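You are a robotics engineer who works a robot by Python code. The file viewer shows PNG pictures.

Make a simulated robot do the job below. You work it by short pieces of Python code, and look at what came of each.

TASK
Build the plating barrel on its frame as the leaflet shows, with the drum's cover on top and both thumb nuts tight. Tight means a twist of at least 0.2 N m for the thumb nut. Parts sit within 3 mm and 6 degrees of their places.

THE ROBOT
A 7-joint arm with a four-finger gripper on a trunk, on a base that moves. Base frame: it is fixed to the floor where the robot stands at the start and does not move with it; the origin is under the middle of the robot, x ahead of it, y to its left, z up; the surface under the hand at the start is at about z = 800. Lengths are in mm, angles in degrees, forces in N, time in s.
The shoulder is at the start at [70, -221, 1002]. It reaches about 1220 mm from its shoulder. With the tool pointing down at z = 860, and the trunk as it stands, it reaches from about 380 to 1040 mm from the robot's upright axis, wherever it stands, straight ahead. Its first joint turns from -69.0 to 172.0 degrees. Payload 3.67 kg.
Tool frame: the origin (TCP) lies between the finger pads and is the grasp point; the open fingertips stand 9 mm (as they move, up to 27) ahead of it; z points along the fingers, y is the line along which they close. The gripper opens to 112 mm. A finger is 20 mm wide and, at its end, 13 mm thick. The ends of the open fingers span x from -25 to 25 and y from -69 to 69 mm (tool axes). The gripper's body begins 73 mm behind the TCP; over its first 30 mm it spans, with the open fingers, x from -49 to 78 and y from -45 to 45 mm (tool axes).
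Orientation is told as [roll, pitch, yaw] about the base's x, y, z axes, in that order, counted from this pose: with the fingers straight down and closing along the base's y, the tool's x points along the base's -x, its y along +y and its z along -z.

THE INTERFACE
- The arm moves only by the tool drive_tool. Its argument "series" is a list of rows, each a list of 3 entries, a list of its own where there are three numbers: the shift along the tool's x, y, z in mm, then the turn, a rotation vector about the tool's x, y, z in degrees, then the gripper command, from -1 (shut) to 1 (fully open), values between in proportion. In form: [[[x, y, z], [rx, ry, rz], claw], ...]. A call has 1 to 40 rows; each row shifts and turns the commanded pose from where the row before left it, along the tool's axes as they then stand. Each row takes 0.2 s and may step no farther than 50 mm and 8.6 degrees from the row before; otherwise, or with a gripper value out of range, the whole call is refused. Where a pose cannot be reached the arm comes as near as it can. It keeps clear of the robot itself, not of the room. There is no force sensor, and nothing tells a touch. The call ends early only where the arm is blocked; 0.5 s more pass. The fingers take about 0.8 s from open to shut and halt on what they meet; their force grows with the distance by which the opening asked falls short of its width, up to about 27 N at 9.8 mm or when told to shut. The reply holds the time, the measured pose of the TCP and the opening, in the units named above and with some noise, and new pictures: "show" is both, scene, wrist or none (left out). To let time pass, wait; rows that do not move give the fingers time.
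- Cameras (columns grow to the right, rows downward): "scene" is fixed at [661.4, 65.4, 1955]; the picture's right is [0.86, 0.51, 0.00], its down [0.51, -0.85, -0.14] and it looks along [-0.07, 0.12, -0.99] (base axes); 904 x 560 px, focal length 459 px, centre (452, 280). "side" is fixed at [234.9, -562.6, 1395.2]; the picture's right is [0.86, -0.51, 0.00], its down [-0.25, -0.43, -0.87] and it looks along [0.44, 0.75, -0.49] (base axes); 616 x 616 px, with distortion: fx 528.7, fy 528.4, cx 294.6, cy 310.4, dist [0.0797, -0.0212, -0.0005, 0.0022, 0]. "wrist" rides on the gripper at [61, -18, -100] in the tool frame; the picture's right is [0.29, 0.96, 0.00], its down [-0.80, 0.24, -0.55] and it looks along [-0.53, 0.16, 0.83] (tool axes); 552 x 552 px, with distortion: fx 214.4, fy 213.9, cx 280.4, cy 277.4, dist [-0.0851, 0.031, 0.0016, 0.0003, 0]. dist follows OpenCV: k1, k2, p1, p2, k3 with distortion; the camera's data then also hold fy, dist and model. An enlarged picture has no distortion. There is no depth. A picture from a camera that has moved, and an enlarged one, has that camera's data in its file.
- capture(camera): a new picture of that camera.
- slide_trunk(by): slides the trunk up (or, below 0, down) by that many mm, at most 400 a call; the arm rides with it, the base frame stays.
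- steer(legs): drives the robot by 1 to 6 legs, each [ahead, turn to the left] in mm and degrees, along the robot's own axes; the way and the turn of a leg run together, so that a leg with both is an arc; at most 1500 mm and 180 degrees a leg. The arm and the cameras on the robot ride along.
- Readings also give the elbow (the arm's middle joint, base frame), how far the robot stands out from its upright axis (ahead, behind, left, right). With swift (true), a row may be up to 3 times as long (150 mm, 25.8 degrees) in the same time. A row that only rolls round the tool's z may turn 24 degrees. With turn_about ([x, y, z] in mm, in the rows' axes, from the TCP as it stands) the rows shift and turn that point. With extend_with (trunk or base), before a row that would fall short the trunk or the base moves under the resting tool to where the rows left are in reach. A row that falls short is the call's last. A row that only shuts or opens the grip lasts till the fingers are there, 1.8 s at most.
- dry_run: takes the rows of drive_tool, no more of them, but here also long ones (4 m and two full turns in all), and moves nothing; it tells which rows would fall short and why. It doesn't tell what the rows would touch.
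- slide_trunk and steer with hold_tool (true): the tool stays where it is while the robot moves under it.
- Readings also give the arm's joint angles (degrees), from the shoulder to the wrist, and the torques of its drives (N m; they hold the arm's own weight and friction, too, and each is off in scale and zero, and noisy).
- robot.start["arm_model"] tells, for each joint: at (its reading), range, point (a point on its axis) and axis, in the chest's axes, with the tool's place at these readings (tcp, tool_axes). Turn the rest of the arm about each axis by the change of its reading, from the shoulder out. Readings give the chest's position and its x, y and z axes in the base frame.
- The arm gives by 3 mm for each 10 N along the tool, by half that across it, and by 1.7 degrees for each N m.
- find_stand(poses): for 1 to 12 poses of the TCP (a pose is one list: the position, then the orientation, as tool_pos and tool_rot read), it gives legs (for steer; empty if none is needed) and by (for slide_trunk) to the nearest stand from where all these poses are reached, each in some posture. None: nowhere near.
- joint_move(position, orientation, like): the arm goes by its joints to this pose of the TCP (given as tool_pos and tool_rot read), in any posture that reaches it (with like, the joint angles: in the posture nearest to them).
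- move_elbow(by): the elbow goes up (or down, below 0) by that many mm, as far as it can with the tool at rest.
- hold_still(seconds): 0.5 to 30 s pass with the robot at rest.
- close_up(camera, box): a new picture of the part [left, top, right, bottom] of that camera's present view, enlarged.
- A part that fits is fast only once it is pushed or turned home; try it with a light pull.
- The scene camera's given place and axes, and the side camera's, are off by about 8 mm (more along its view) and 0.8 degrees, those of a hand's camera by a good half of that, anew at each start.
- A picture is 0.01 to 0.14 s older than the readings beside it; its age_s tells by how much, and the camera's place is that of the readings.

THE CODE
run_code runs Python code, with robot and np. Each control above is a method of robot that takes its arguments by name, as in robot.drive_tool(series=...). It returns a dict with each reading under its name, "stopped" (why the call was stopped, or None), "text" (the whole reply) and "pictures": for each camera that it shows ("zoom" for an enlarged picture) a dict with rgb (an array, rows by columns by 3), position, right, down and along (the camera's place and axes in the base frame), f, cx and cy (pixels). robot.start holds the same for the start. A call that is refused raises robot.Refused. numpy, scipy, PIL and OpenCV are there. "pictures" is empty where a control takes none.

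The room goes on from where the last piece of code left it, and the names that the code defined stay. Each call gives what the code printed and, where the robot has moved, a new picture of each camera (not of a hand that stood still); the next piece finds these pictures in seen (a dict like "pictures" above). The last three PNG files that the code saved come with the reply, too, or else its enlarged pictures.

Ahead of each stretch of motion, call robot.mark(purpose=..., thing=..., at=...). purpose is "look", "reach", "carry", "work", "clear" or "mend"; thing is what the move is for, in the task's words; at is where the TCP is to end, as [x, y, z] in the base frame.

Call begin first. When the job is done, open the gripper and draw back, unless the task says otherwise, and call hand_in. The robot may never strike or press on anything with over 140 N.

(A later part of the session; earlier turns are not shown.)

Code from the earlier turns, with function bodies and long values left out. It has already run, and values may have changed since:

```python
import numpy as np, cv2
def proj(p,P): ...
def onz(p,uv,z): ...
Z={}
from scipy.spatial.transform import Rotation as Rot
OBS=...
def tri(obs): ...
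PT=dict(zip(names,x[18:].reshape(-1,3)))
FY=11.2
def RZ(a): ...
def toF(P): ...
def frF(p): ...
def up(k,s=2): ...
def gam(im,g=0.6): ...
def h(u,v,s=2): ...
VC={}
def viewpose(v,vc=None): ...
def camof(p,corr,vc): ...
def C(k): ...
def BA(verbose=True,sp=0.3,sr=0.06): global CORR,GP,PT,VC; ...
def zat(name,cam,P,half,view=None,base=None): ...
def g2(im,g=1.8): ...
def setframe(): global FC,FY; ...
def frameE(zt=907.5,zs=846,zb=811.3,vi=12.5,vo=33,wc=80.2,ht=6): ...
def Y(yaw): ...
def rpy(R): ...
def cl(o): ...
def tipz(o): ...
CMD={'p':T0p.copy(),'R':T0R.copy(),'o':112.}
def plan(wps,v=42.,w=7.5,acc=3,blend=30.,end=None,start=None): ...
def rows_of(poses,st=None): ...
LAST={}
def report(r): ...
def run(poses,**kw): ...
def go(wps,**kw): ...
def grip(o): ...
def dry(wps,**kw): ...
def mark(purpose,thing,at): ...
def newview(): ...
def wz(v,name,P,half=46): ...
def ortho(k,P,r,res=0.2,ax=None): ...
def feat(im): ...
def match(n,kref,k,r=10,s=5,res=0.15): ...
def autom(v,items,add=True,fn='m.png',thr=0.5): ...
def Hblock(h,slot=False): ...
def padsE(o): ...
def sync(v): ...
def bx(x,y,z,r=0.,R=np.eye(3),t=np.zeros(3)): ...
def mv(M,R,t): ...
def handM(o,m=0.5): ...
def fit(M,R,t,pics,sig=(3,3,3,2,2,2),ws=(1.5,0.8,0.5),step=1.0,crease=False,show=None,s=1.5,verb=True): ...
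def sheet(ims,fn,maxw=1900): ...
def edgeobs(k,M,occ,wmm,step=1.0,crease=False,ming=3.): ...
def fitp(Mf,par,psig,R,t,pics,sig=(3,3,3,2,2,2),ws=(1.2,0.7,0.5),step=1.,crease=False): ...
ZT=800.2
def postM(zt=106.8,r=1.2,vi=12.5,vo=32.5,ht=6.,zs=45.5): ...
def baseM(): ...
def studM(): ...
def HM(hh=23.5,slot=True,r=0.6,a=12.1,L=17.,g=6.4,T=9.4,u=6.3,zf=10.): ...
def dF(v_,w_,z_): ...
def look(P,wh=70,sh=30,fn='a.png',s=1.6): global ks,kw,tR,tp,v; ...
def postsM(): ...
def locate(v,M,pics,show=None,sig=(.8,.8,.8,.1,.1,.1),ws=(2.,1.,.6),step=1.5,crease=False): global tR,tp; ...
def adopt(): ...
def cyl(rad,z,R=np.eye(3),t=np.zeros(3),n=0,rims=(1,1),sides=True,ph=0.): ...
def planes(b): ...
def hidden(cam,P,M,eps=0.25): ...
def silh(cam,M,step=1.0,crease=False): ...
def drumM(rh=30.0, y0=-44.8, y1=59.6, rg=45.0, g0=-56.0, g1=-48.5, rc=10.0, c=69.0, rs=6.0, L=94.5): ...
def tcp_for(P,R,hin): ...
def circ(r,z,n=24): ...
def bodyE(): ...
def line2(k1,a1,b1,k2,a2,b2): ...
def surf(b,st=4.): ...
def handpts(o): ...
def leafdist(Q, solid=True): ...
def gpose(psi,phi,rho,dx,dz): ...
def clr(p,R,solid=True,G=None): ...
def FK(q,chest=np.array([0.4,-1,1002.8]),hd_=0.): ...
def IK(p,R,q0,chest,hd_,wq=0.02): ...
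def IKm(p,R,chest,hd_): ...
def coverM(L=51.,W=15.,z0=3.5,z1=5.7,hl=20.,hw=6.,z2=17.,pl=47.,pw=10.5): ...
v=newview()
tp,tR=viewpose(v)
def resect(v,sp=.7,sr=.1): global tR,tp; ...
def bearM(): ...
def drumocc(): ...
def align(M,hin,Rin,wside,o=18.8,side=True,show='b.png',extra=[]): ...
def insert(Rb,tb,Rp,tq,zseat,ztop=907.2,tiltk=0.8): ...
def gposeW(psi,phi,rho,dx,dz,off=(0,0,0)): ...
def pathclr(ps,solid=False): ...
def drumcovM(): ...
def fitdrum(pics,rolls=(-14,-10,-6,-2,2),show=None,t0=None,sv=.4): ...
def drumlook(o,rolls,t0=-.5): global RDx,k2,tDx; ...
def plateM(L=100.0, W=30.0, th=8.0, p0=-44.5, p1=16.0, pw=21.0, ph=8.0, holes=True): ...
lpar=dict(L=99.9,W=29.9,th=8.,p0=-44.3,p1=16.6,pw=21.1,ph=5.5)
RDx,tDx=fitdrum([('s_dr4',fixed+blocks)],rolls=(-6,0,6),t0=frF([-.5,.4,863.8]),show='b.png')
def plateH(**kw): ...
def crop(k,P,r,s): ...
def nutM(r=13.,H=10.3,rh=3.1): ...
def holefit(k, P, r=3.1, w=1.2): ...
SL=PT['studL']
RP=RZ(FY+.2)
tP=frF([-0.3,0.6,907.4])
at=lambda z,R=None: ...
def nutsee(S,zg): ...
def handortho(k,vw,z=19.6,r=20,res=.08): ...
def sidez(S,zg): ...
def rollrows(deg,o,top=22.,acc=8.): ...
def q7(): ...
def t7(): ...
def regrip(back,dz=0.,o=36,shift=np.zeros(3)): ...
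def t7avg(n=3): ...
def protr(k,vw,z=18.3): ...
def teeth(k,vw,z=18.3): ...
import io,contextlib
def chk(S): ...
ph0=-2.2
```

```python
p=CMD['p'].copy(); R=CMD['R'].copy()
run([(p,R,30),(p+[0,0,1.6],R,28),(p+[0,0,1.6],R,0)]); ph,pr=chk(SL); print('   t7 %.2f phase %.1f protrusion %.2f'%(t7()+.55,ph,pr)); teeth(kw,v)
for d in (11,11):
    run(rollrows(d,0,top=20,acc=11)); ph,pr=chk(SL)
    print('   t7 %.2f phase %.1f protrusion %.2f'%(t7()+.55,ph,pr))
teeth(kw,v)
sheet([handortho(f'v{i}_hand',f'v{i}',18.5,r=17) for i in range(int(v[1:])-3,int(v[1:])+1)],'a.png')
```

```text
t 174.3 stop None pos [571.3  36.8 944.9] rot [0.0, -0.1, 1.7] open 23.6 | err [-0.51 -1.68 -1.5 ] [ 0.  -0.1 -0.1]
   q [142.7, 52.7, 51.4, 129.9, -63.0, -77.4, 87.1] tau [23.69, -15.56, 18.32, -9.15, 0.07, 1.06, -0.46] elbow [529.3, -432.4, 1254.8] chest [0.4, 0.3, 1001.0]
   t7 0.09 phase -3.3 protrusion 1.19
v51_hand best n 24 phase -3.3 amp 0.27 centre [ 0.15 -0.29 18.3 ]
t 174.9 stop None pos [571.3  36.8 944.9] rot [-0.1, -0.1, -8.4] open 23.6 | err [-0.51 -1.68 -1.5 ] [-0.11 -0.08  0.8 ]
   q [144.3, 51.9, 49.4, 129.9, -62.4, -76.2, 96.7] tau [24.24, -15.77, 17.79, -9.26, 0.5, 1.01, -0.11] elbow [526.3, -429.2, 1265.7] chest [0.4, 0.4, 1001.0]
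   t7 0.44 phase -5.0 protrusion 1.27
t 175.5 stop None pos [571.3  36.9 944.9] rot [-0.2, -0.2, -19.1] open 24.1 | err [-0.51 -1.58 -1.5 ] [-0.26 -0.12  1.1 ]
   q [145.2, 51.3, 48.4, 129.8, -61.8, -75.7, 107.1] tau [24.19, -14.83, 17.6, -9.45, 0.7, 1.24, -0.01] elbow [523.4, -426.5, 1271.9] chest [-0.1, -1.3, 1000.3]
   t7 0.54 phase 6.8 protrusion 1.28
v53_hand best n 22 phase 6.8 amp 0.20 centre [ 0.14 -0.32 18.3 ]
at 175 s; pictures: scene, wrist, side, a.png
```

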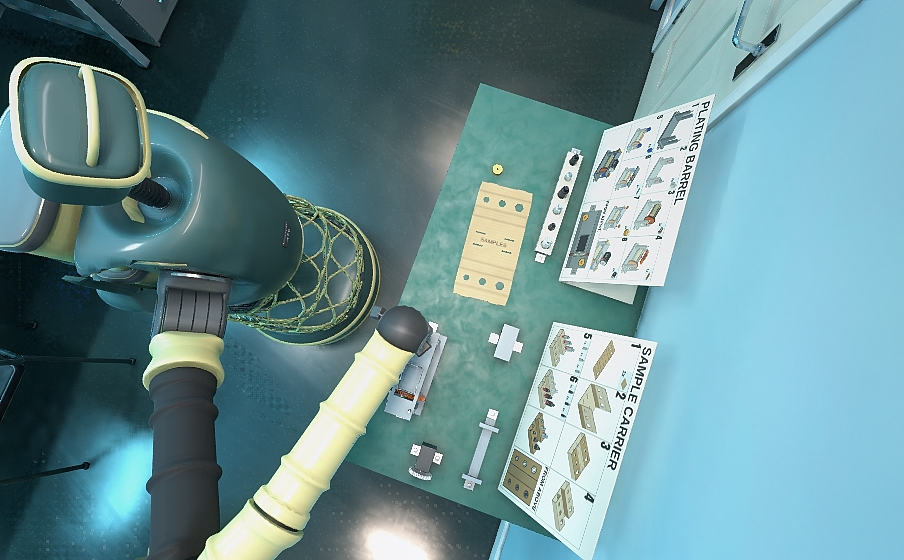

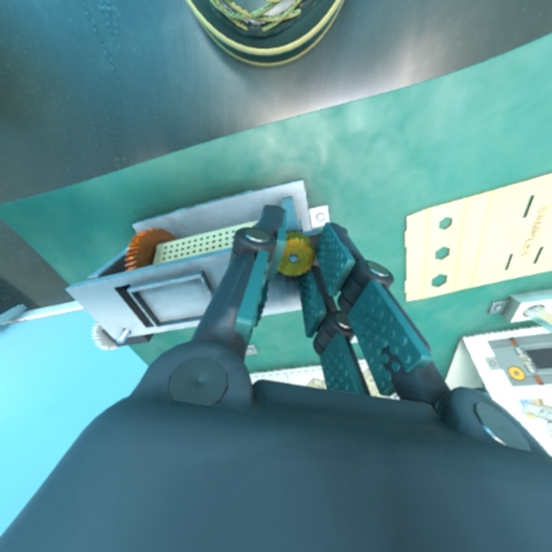

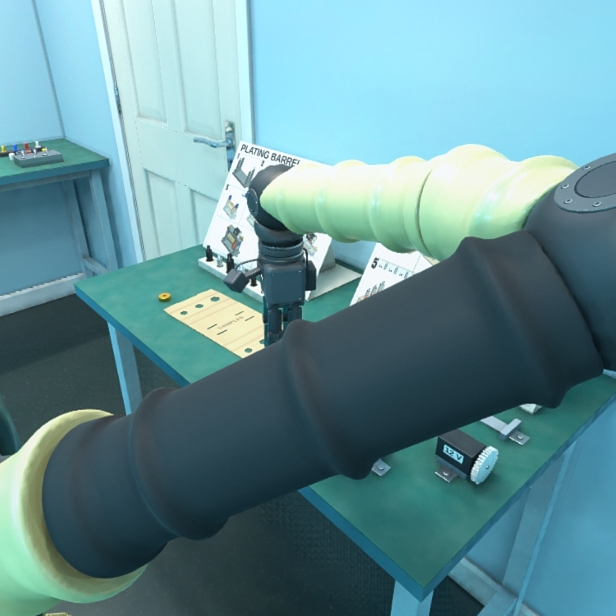

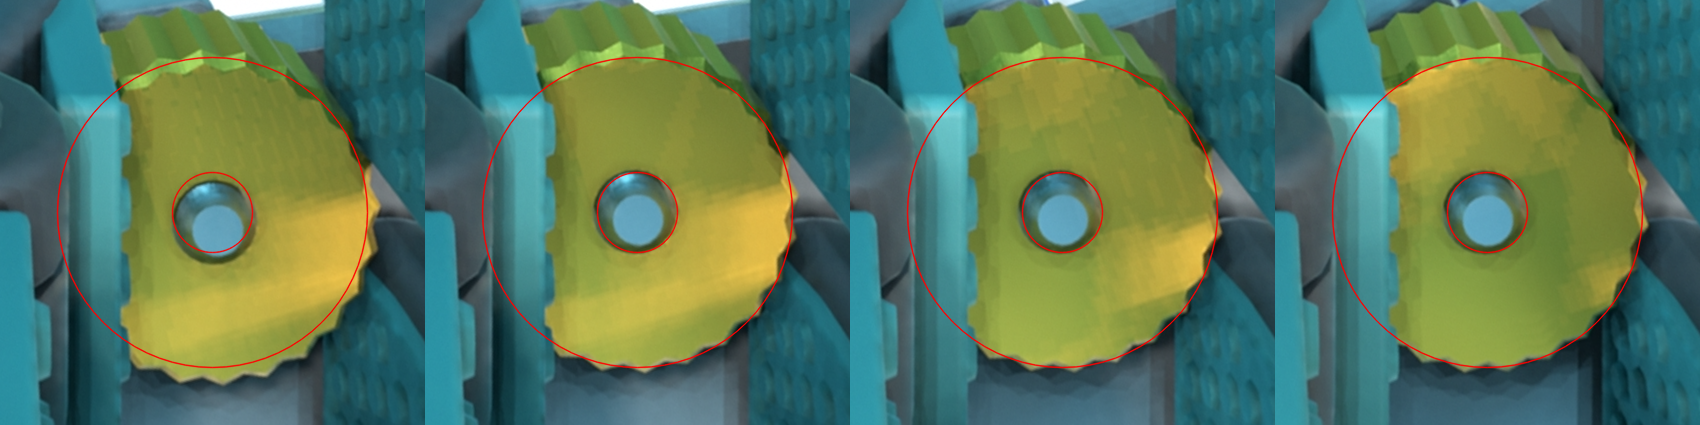

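```python
PT['nut2']=np.array([529.7,508.65,810.65]); N2=np.array([529.7,508.65,ZT])
adopt(); p0=CMD['p'].copy()
mark('clear','thumb nut',p0+[0,0,30])
ps=[(p0,CMD['R'].copy(),40)]
st=dict(CMD,o=40)
ps+=plan([(p0+[0,0,40],None,44),(N2+[0,-10,150],Y(112),44),(N2+[0,0,56],Y(124),44)],blend=30,start=st,w=8.4)
print(len(ps),robot.dry_run(series=rows_of(ps))['text'])
run(ps[:1])
mark('reach','thumb nut',N2+[0,0,29.5])
run(ps[1:])
look(N2+[0,0,8],50,40,'a.png',1.5)
```

```text
23 every row is in reach
t 176.3 stop None pos [570.5  38.5 946.5] rot [0.2, -0.4, -20.4] open 39.8 | err [-1.27  0.93  1.32] [ 0.23 -0.3  -1.1 ]
   q [145.5, 51.3, 48.2, 130.0, -62.0, -75.3, 108.4] tau [22.56, -16.04, 16.72, -8.73, 0.07, 0.39, -0.51] elbow [522.1, -428.3, 1274.2] chest [-0.3, -1.1, 1000.4]
t 181.1 stop None pos [538.  510.5 858.4] rot [0.0, -0.2, 123.1] open 43.3 | err [8.3  1.85 2.2 ] [ 0.17  0.11 -0.9 ]
   q [108.9, 4.1, 75.3, 85.8, -69.8, -78.6, -20.5] tau [42.38, 5.45, 20.64, -6.41, 0.22, 0.32, -0.47] elbow [606.4, 42.2, 1164.6] chest [1.4, 0.6, 1002.6]
v54 [539.29 511.21 859.58] [ 31.95 550.88 859.58] [  0.09  -0.24 123.03]
at 181 s; pictures: scene, wrist, side, a.png
```

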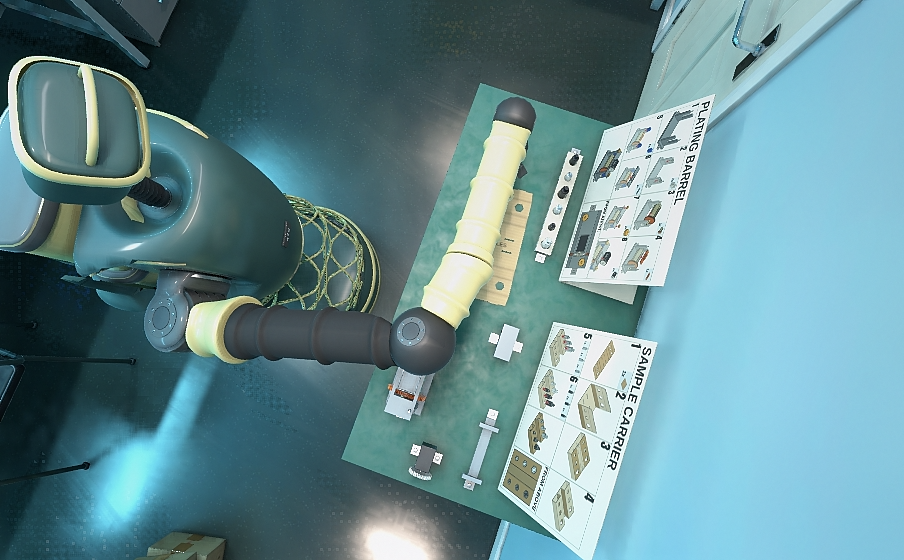

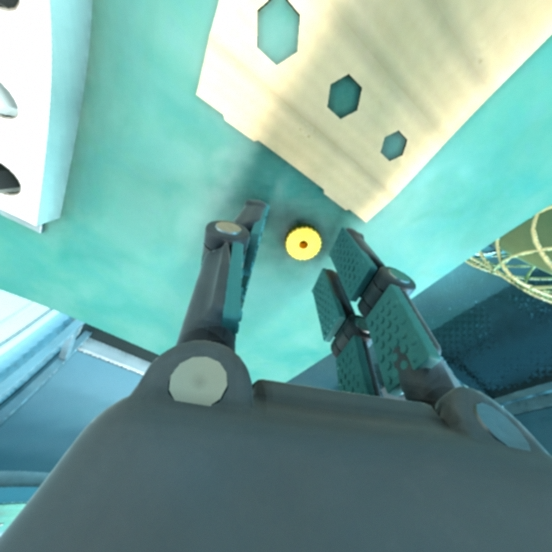

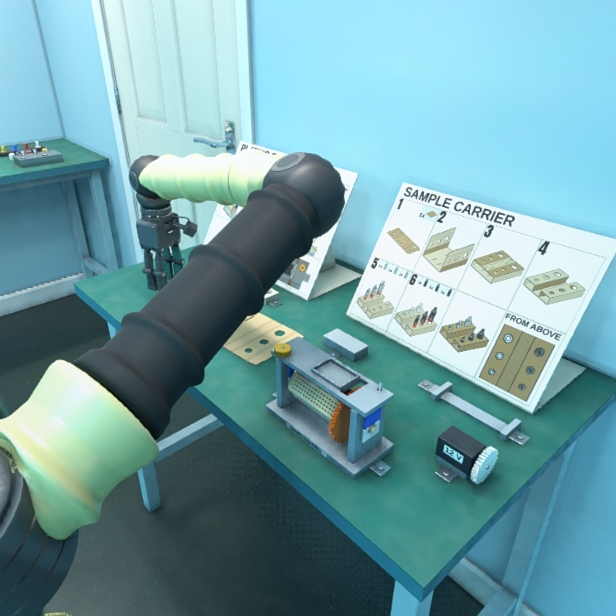

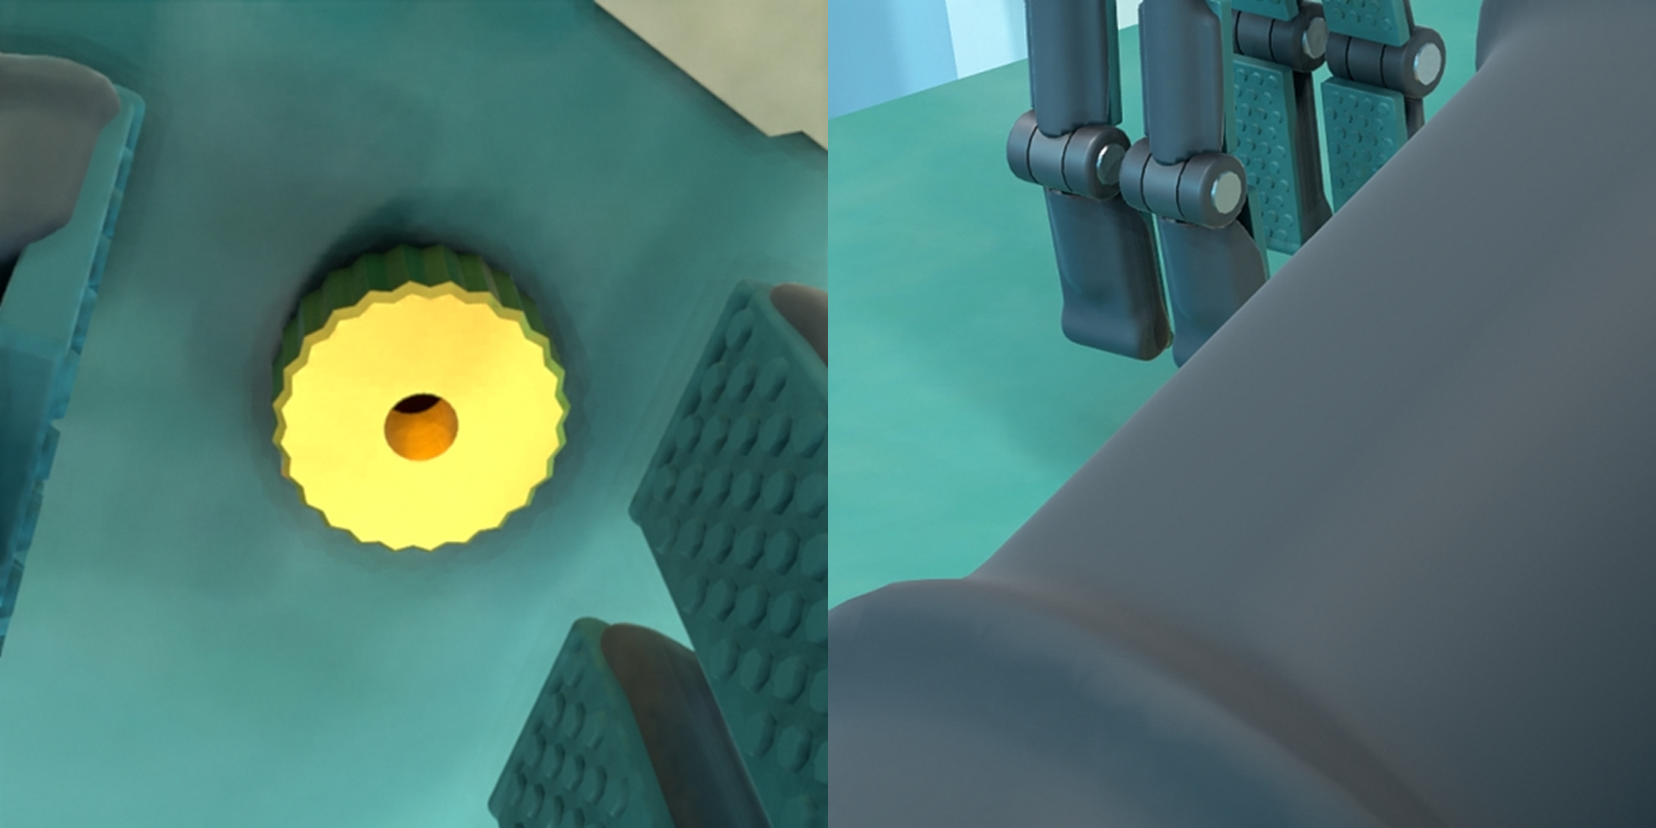

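```python
autom(v,[('hex4','v12_hex4',10),('hex5','v12_hex5',11),('card1','w_right',9)])
a=onz(C(kw),h(421,427,1.5),810.65); Pn,r,m=holefit(kw,a,3.25); OBS['nut2'][kw]=tuple(proj(C(kw),Pn)[0])
resect(v)
for n in ('hex4','hex5','card1','nut2'):
    for k,uv in OBS[n].items():
        if Z[k].get('view')==v: print(n,onz(C(k),uv,PT[n][2])-PT[n])
zat('d_all','side',frF([0,0,868]),76); zat('d_dr','side',frF([0,-5,870]),50); zat('s_topR','scene',frF([0,-60,915]),47)
occ=mv(plateM(**lpar),RP,tP)+postsM()
RDx,tDx=fitdrum([('d_dr',occ)],rolls=(-7,-3,0,3,7),t0=tDx,sv=.15)
sheet([up('d_all',1.5),up('d_dr',1.5)],'a.png')
```

```text
hex4 0.87 [0.28 0.49]
hex5 0.9 [0.3  0.36]
card1 0.73 [0.16 0.51]
resect [0.27 0.35 0.35 0.01 0.01 0.06] [539.57 511.56 859.93] [  0.09  -0.25 123.1 ] true-cmd [9.87 2.91 3.73]
hex4 [-0.13 -0.05  0.  ]
hex5 [-0.01 -0.02  0.  ]
card1 [0.22 0.18 0.  ]
nut2 [ 0.03 -0.08  0.  ]
-7 70 [ -0.54  -0.4  863.99] [ 0.02 -7.59 -0.09]
-3 173 [ -0.87  -0.36 863.72] [-0.05 -0.35  0.02]
0 173 [ -0.87  -0.36 863.72] [-0.05 -0.34  0.03]
3 174 [ -0.87  -0.36 863.72] [-0.05 -0.35  0.02]
7 172 [ -0.87  -0.35 863.72] [-0.04 -0.33  0.02]
at 181 s; pictures: m.png, a.png
```

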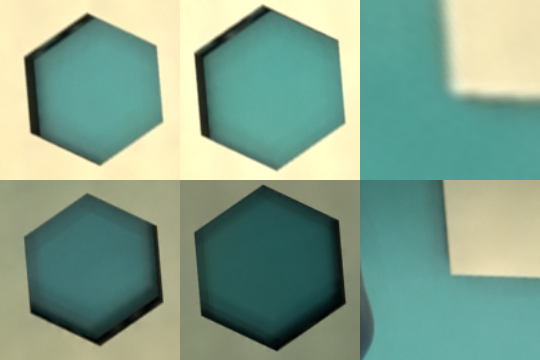

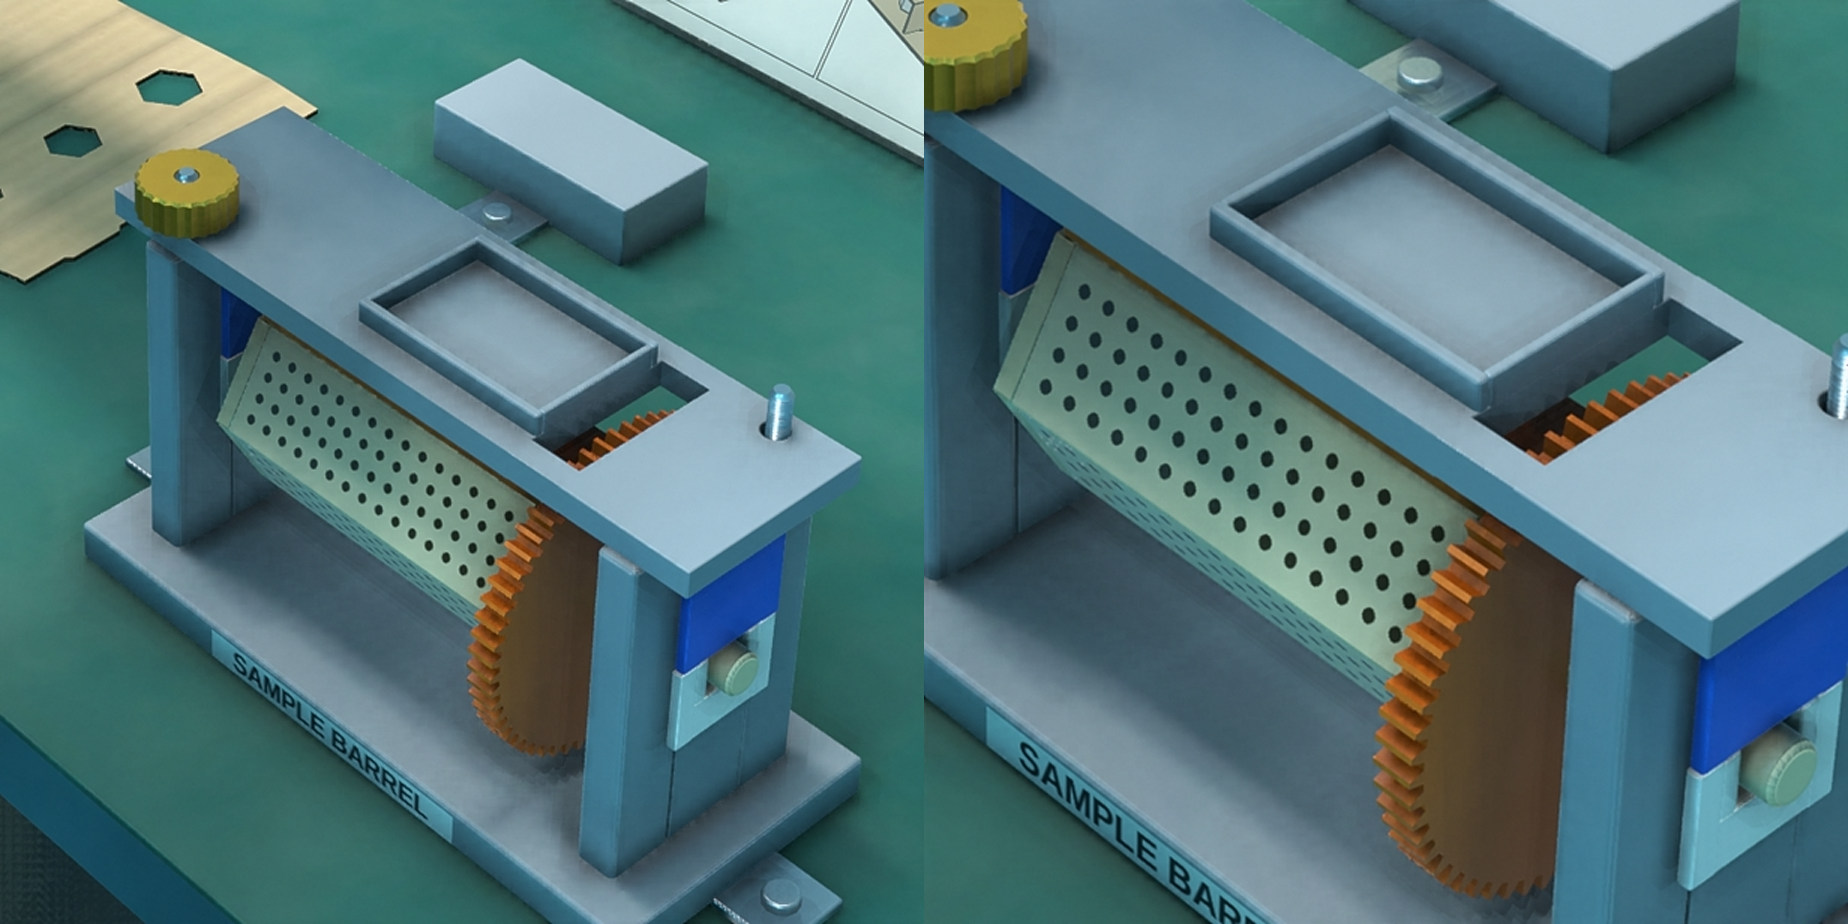

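```python
adopt()
G=np.array([529.7,508.6,829.9]); Rg=Y(124)
go([(G+[0,0,15],Rg,42,14),(G,None,34,8)],blend=5)
run([(G,Rg,o) for o in (29,25,21)]+[(G,Rg,0)])
look(N2+[0,0,8],50,40,None)
autom(v,[('hex4','v54_hex4',10),('hex5','v54_hex5',11),('card1','v54_card1',9)]); resect(v)
Pn,r,m=holefit(kw,tp+tR@np.array([-.3,0,19.4]),3.25,.8); Pn=onz(C(kw),proj(C(kw),Pn)[0],810.65); hn=tR.T@(Pn-tp); print(Pn,r,m,'nut top in hand',hn)
sheet([handortho(kw,v,hn[2])],'a.png')
```

```text
t 182.9 stop None pos [527.3 508.7 828.2] rot [0.0, -0.2, 124.0] open 33.5 | err [-2.4  0.1 -1.7] [0.17 0.11 0.  ]
   q [107.5, 3.9, 74.0, 87.5, -71.4, -76.6, -19.7] tau [42.42, 5.58, 20.47, -6.05, 0.06, 0.38, -0.53] elbow [610.6, 45.8, 1148.9] chest [1.0, 0.6, 1002.5]
t 184.0 stop None pos [527.5 508.4 828.4] rot [0.0, -0.2, 124.0] open 22.6 | err [-2.2 -0.2 -1.5] [0.17 0.11 0.  ]
   q [107.5, 4.0, 74.0, 87.5, -71.3, -76.5, -19.8] tau [41.37, 4.79, 20.39, -6.53, 0.04, 0.29, -0.53] elbow [610.6, 45.8, 1148.9] chest [1.0, 0.6, 1002.5]
v55 [526.92 508.03 829.47] [ 19.21 550.01 829.47] [  0.04  -0.34 123.94]
hex4 0.98 [-0.26  2.46]
hex5 0.93 [-0.17  2.52]
card1 0.85 [-0.22  2.4 ]
resect [2.36 0.2  0.11 0.02 0.01 0.12] [529.29 508.22 829.58] [  0.04  -0.36 124.06] true-cmd [-0.41 -0.38 -0.32]
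[528.82 508.86 810.65] 3.3597940820265966 0.025062826840022367 nut top in hand [-0.67  0.02 18.93]
at 184 s; pictures: scene, wrist, side, m.png, a.png
```

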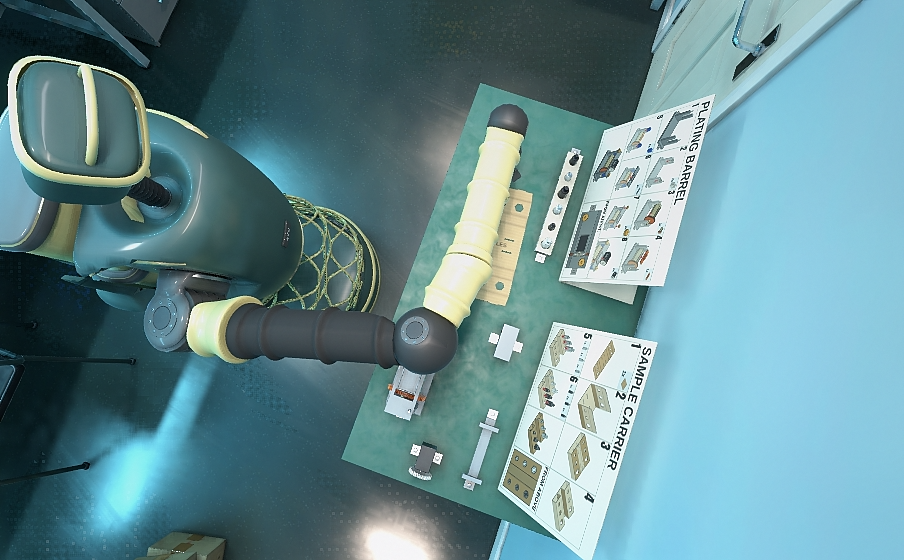

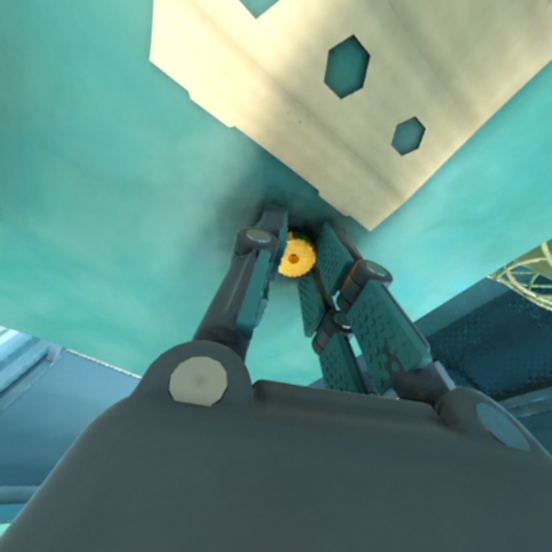

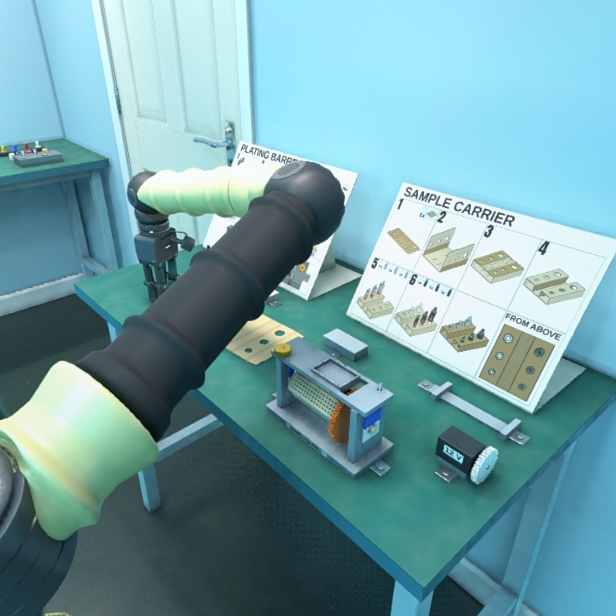

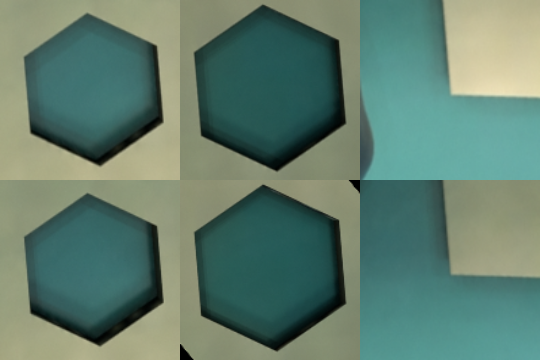

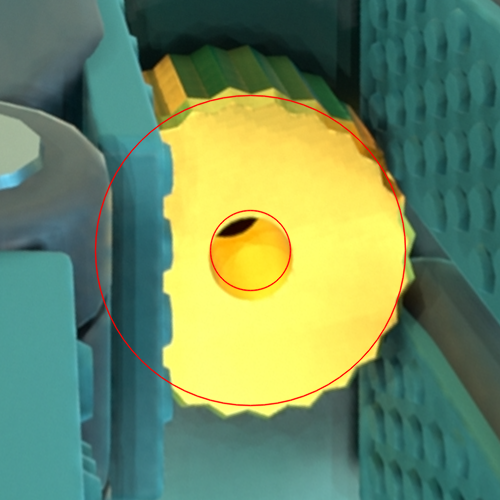

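```python
adopt(); SR=PT['studR']; hn=np.array([-.5,0,19.1])
Ht=tcp_for(SR+[0,0,10.4+6],Y(229),hn)
ps=plan([(tp+dF(0,-60,150),Y(140),0),(Ht+[0,0,22],Y(229),0),(Ht,None,0,12)],blend=50,v=48)
for p,R,o in ps: print(np.round(toF(p)),round(rpy(R)[2]),end='; ')
print(len(ps),robot.dry_run(series=rows_of(ps))['text'])
mark('carry','thumb nut',Ht-[0,0,13])
run(ps)
look(SR+[0,0,10],60,40,'a.png',1.5)
```

```text
[ 22. 547. 837.] 125; [ 22. 538. 858.] 127; [ 22. 524. 893.] 131; [ 22. 507. 936.] 135; [ 22. 478. 971.] 141; [ 22. 437. 980.] 148; [ 22. 390. 981.] 156; [ 22. 344. 981.] 163; [ 22. 297. 981.] 170; [ 22. 250. 982.] 177; [ 22. 203. 982.] -175; [ 22. 156. 983.] -168; [ 23. 110. 983.] -161; [ 23.  63. 984.] -153; [ 23.  16. 984.] -146; [ 23. -29. 985.] -139; [ 23. -63. 985.] -134; [ 23. -78. 982.] -131; [ 23. -80. 970.] -131; [ 23. -80. 963.] -131; 20 every row is in reach
t 188.4 stop None pos [ 641.6 -111.   964.2] rot [0.3, 0.3, -131.1] open 22.6 | err [-4.11 -0.63  1.03] [ 0.03 -0.42 -0.1 ]
   q [114.3, 76.0, 87.8, 126.0, -72.8, -103.6, -151.7] tau [19.72, -12.38, 18.67, -5.47, 0.08, 0.34, -0.48] elbow [502.9, -556.9, 1063.1] chest [-0.1, -0.6, 997.9]
v56 [ 640.22 -110.35  965.79] [ 17.58 -78.66 965.79] [   0.32    0.2  -131.15]
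at 188 s; pictures: scene, wrist, side, a.png
```

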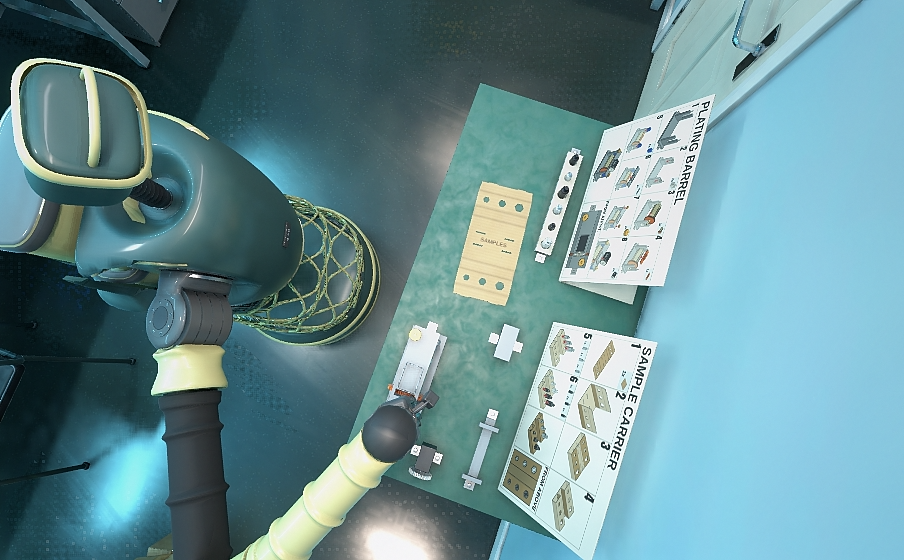

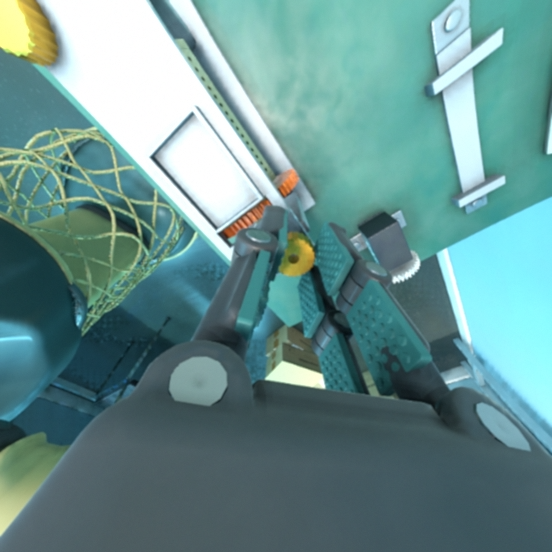

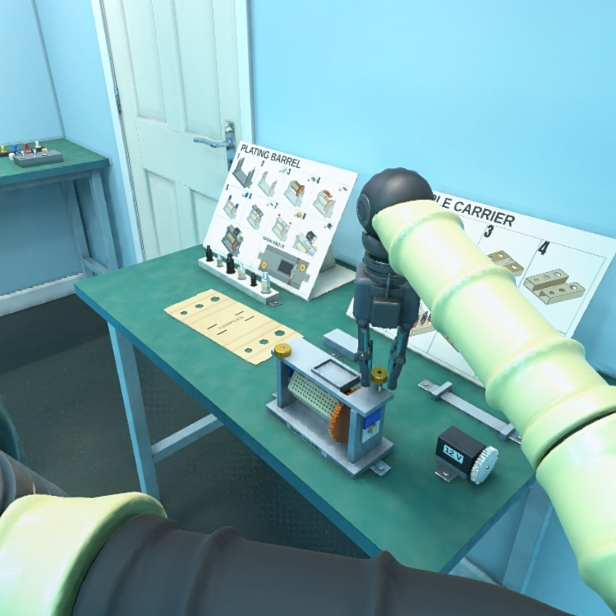

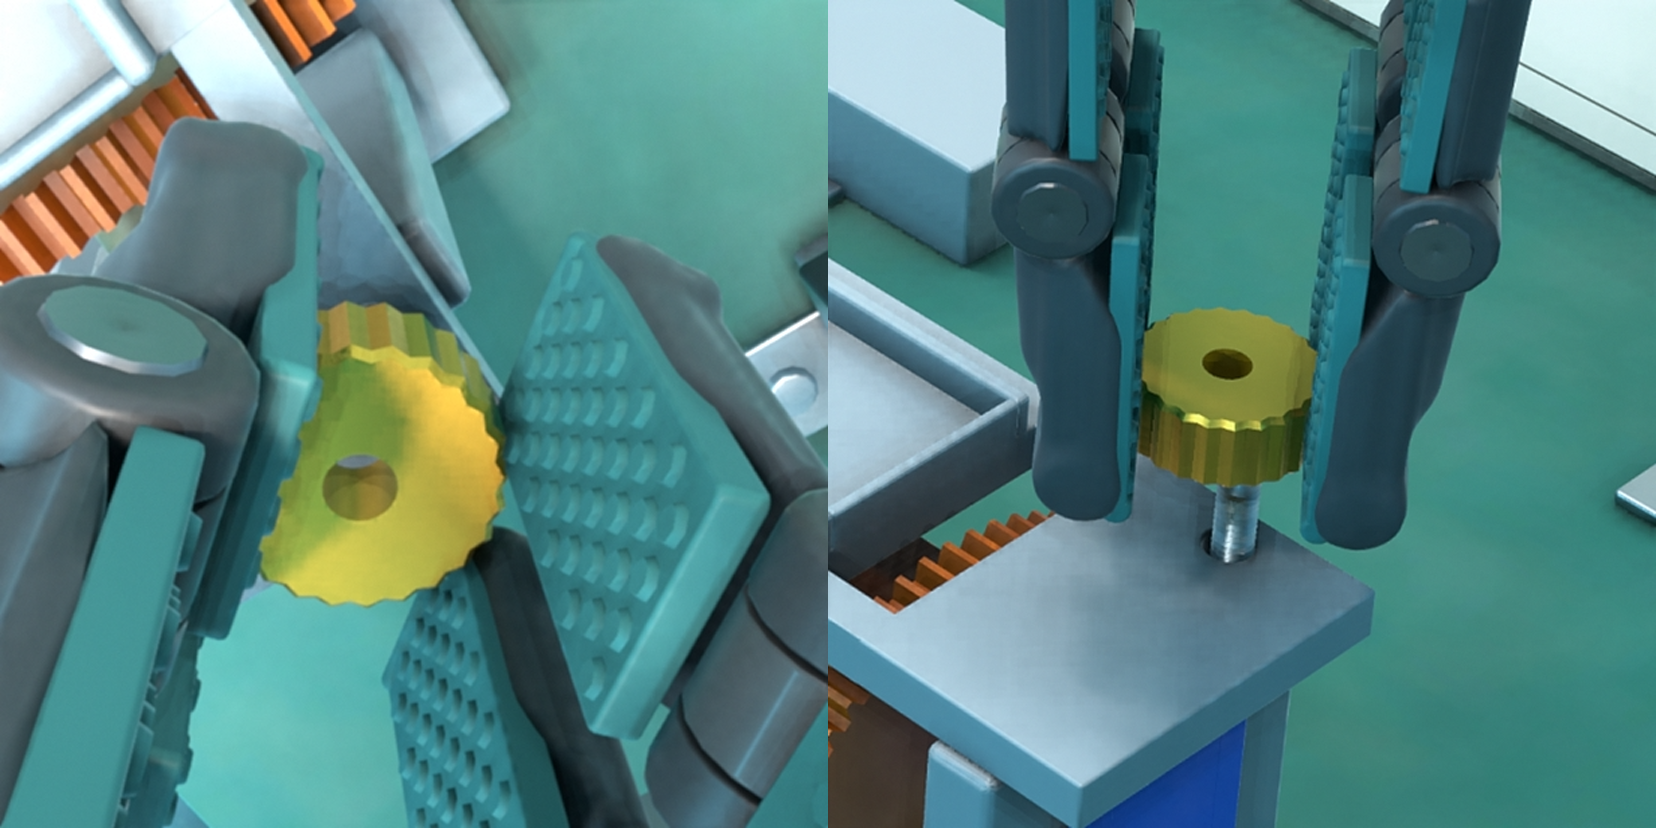

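```python
zat('s_topL','scene',frF([0,40,915]),47)
occH=mv(handM(22.6,1.5),tR,tp); arm=[bx((-60,110),(-70,70),(-400,-73),0,tR,tp)]; nocc=[cyl(14,(-12,1),np.eye(3),tp+tR@hn),cyl(14,(-13,1),np.eye(3),SL)]
PM=lambda: plateM(**lpar)
R1,t1=fit(PM()[:1],RP,tP,[('d_all',nocc[1:]),('d_dr',nocc[1:]),('s_topR',[bx((-60,60),(-25,200),(950,951),0,RZ(FY),frF([0,0,0]))]),('s_topL',arm+nocc)],sig=(.7,.7,.3,.1,.2,.3),ws=(1.2,.6),crease=True)
print('plate',toF(t1),Rot.from_matrix(RZ(FY).T@R1).as_rotvec(degrees=True)); RP,tP=R1,t1
k2=wz(v,'base',frF([10,-30,900]),85)
locate(v,mv(PM(),RP,tP)+baseM()+postsM(),[(k2,occH+nocc+drumocc()),(kw,occH+nocc+drumocc())],show='a.png',sig=(1,1,1,.06,.06,.06),ws=(2,1,.6))
Pw,r,m=holefit(kw,tp+tR@hn,3.25,.6); print('wrist',Pw,r,m)
a=onz(C(ks),h(1227-828,363,1.5*552/616),(tp+tR@hn)[2]); Ps,r,m=holefit(ks,a,3.25,.8); print('side',Ps,r,m)
Pn=tri({kw:proj(C(kw),Pw)[0],ks:proj(C(ks),Ps)[0]}); print('nut top',Pn,'in hand',tR.T@(Pn-tp),'vs stud',Pn-SR)
for k in ('d_all','s_topR'): print(k,holefit(k,SR,2.05,.4)[0]-SR)
```

```text
fit d [-0.33 -0.24  0.37  0.02 -0.43 -0.17] sd [0.02 0.02 0.02 0.02 0.03 0.02] n [489, 332, 184, 254] mad 0.07
plate [ -0.63   0.36 907.77] [ 0.02 -0.43  0.03]
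fit d [-1.8  -1.2  -5.45 -0.12 -0.08 -0.01] sd [0.05 0.07 0.12 0.04 0.02 0.03] n [346, 128] mad 0.08
tool [ 642.03 -109.17  971.24] [ 19.57 -77.83 971.24] [   0.18    0.24 -131.14] true-cmd [-3.68  1.2   8.07]
wrist [ 641.75 -109.64  952.14] 3.3584241491560123 0.02455612753849934
side [ 637.35 -115.11  952.14] 3.329386589076881 0.03512160684005727
nut top [ 640.97 -111.46  948.41] in hand [-2.52  0.64 22.82] vs stud [-4.41 -0.71 20.74]
d_all [-0.04 -0.12  0.  ]
s_topR [-0.19 -0.05  0.  ]
at 188 s; pictures: a.png
```

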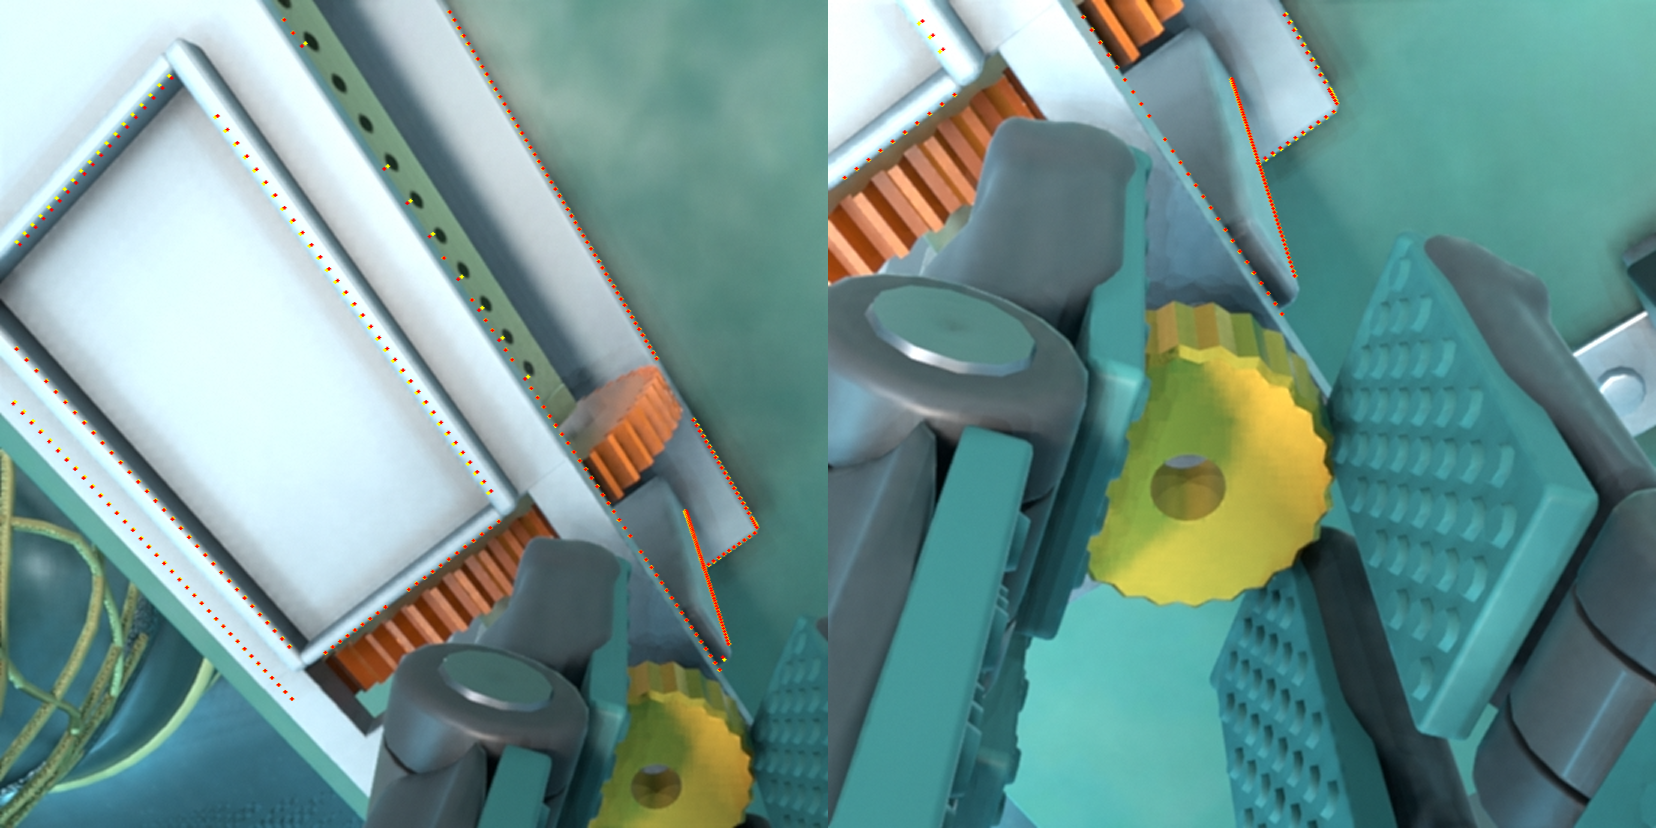

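```python
def locate_ms(v,M,pics,starts,show=None,**kw):
    global tp,tR
    best=None
    for s0 in starts:
        VC[v]=np.r_[s0,0,0,0].astype(float)
        with contextlib.redirect_stdout(io.StringIO()): locate(v,M,pics,**kw)
        r=[]
        for k,occ in pics:
            o=edgeobs(k,M,occ,.8,1.5)
            if o is not None and len(o['P']): r.append(((proj(C(k),o['P'])-o['q'])*o['n']).sum(1)/o['sc'])
        c=(np.abs(np.concatenate(r))<0.15).sum(); print(s0,c,tp,rpy(tR))
        if best is None or c>best[0]: best=(c,VC[v].copy())
    VC[v]=best[1]; locate(v,M,pics,show=show,sig=(.1,.1,.1,.02,.02,.02),ws=(.5,))
M=mv(PM(),RP,tP)+baseM()+postsM(); oc=occH+nocc+drumocc()
locate_ms(v,M,[(k2,oc),(kw,oc)],[(0,0,0),(1.5,0,-1),(2,1,0),(3,1.5,-1),(1,-1,-1.5)],show='a.png',sig=(1,1,1,.06,.06,.06),ws=(1.2,.8,.5))
Pw,r,m=holefit(kw,tp+tR@hn,3.25,.6); print('wrist',Pw,r,m)
Pn=tri({kw:proj(C(kw),Pw)[0],ks:proj(C(ks),Ps)[0]}); print('nut top',Pn,'in hand',tR.T@(Pn-tp),'vs stud',Pn-SR)
```

```text
(0, 0, 0) 199 [ 639.34 -110.23  967.09] [   0.49    0.42 -131.24]
(1.5, 0, -1) 337 [ 641.64 -109.84  966.43] [   0.41    0.21 -131.25]
(2, 1, 0) 331 [ 641.66 -109.83  966.45] [   0.41    0.21 -131.25]
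(3, 1.5, -1) 337 [ 641.84 -110.74  959.95] [   0.34    0.23 -131.27]
(1, -1, -1.5) 335 [ 641.56 -109.88  966.3 ] [   0.43    0.24 -131.23]
fit d [ 0.02  0.   -0.    0.    0.01  0.01] sd [0.03 0.04 0.07 0.02 0.01 0.02] n [352, 134] mad 0.08
tool [ 641.62 -109.84  966.43] [ 19.05 -78.41 966.43] [   0.42    0.22 -131.26] true-cmd [-4.09  0.53  3.26]
wrist [ 641.39 -110.36  947.33] 3.3599896162850658 0.026268475298360627
nut top [ 641.51 -110.37  947.46] in hand [-0.55  0.13 18.97] vs stud [-3.87  0.38 19.8 ]
at 188 s; pictures: a.png
```

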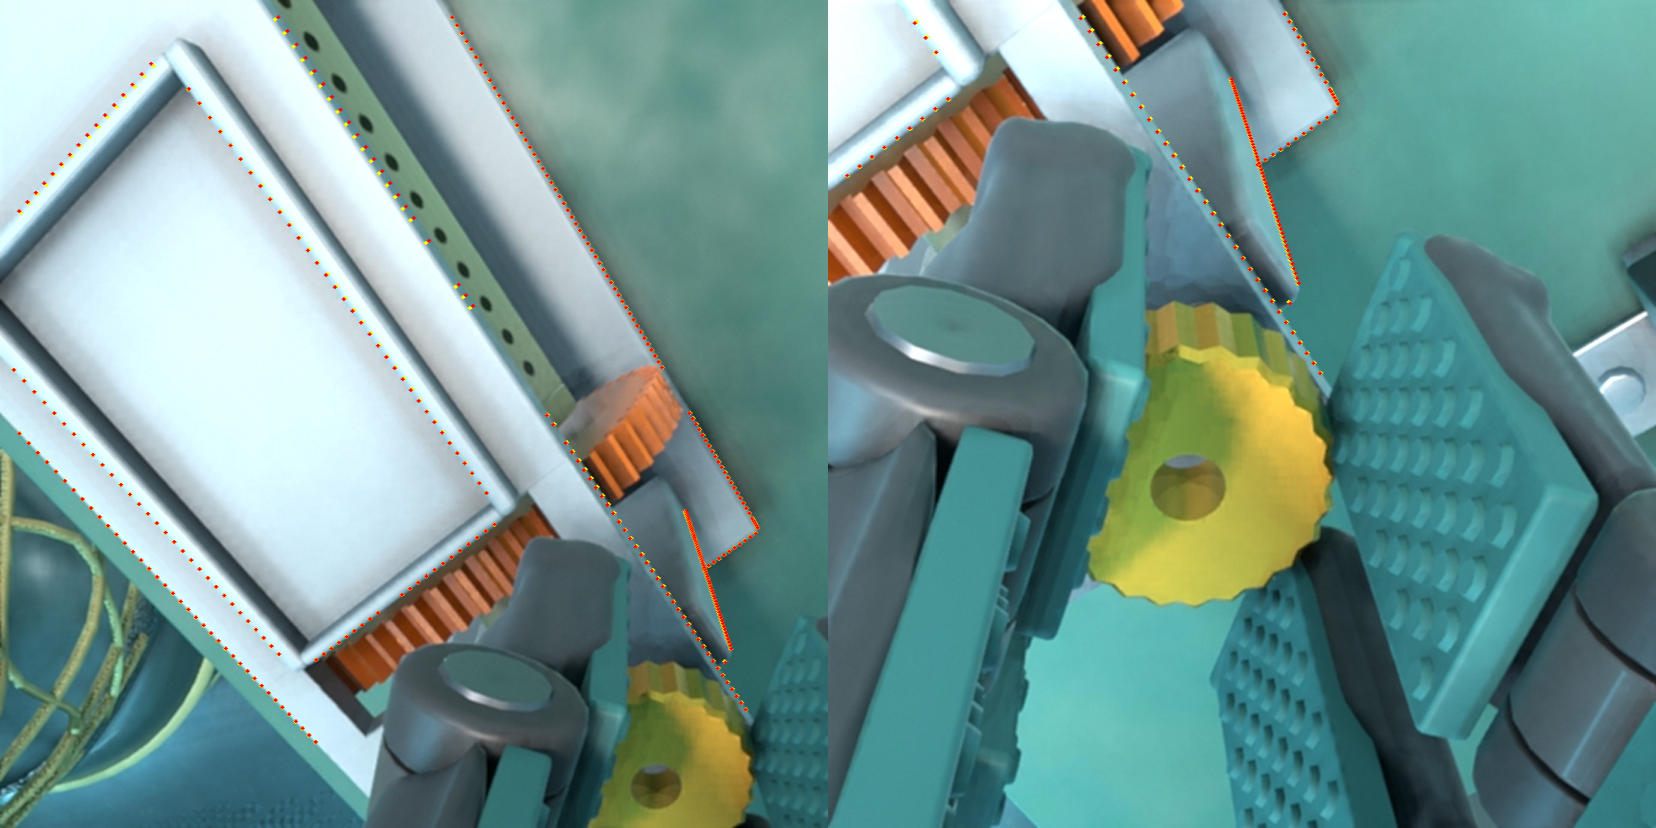

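```python
adopt(); hn=np.array([-.55,.08,19.0]); Rn=Y(228.7)
at=lambda zt: tcp_for([SR[0]-.05,SR[1]-.05,zt],Rn,hn)   # zt: nut's top
tau0=np.array(LAST['joint torques'])
go([(at(940.5),Rn,None,5),(at(935.5),None,None,3)],blend=.5,w=3)
dt=np.array(LAST['joint torques'])-tau0; print('dtau',dt)
Q=sidez(SR,935.5)
if Q is not None and np.abs(dt[:4]).max()<1.7 and np.linalg.norm(Q[:2]-SR[:2])<.9 and Q[2]<936.6:
    go([(at(929.3)+np.r_[SR[:2]-Q[:2],0]*.7,None,None,3)],w=3); print('dtau',np.array(LAST['joint torques'])-tau0); Q=sidez(SR,930.6)
look(SR,46,40,'a.png',1.5)
```

```text
t 189.6 stop None pos [ 645.3 -112.2  952.7] rot [0.2, -0.3, -131.0] open 22.6 | err [-0.33 -1.87 -1.8 ] [-0.36  0.05  0.3 ]
   q [113.6, 76.2, 86.9, 125.8, -73.7, -102.9, -152.3] tau [19.83, -11.56, 18.92, -5.4, 0.11, 0.46, -0.53] elbow [505.6, -555.7, 1059.5] chest [-0.1, -0.6, 997.9]
dtau [ 0.11  0.82  0.25  0.07  0.03  0.12 -0.05]
side: top z if on axis 935.49 lateral [ 0.5  -0.46] 3.35 0.044
t 190.3 stop None pos [ 644.5 -111.   947.8] rot [0.2, -0.3, -131.1] open 22.6 | err [-0.79 -0.99 -0.5 ] [-0.36  0.05  0.2 ]
   q [113.4, 76.3, 86.6, 126.0, -74.1, -102.5, -152.2] tau [16.53, -12.71, 15.93, -3.58, 0.42, 0.89, -0.56] elbow [503.4, -555.4, 1061.7] chest [-0.3, -0.7, 998.0]
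dtau [-3.19 -0.33 -2.74  1.89  0.34  0.55 -0.08]
side: top z if on axis 930.79 lateral [ 0.11 -0.1 ] 3.33 0.033
v57 [ 645.11 -112.27  949.48] [ 22.03 -81.44 949.48] [   0.33   -0.26 -131.16]
at 190 s; pictures: scene, wrist, side, a.png
```

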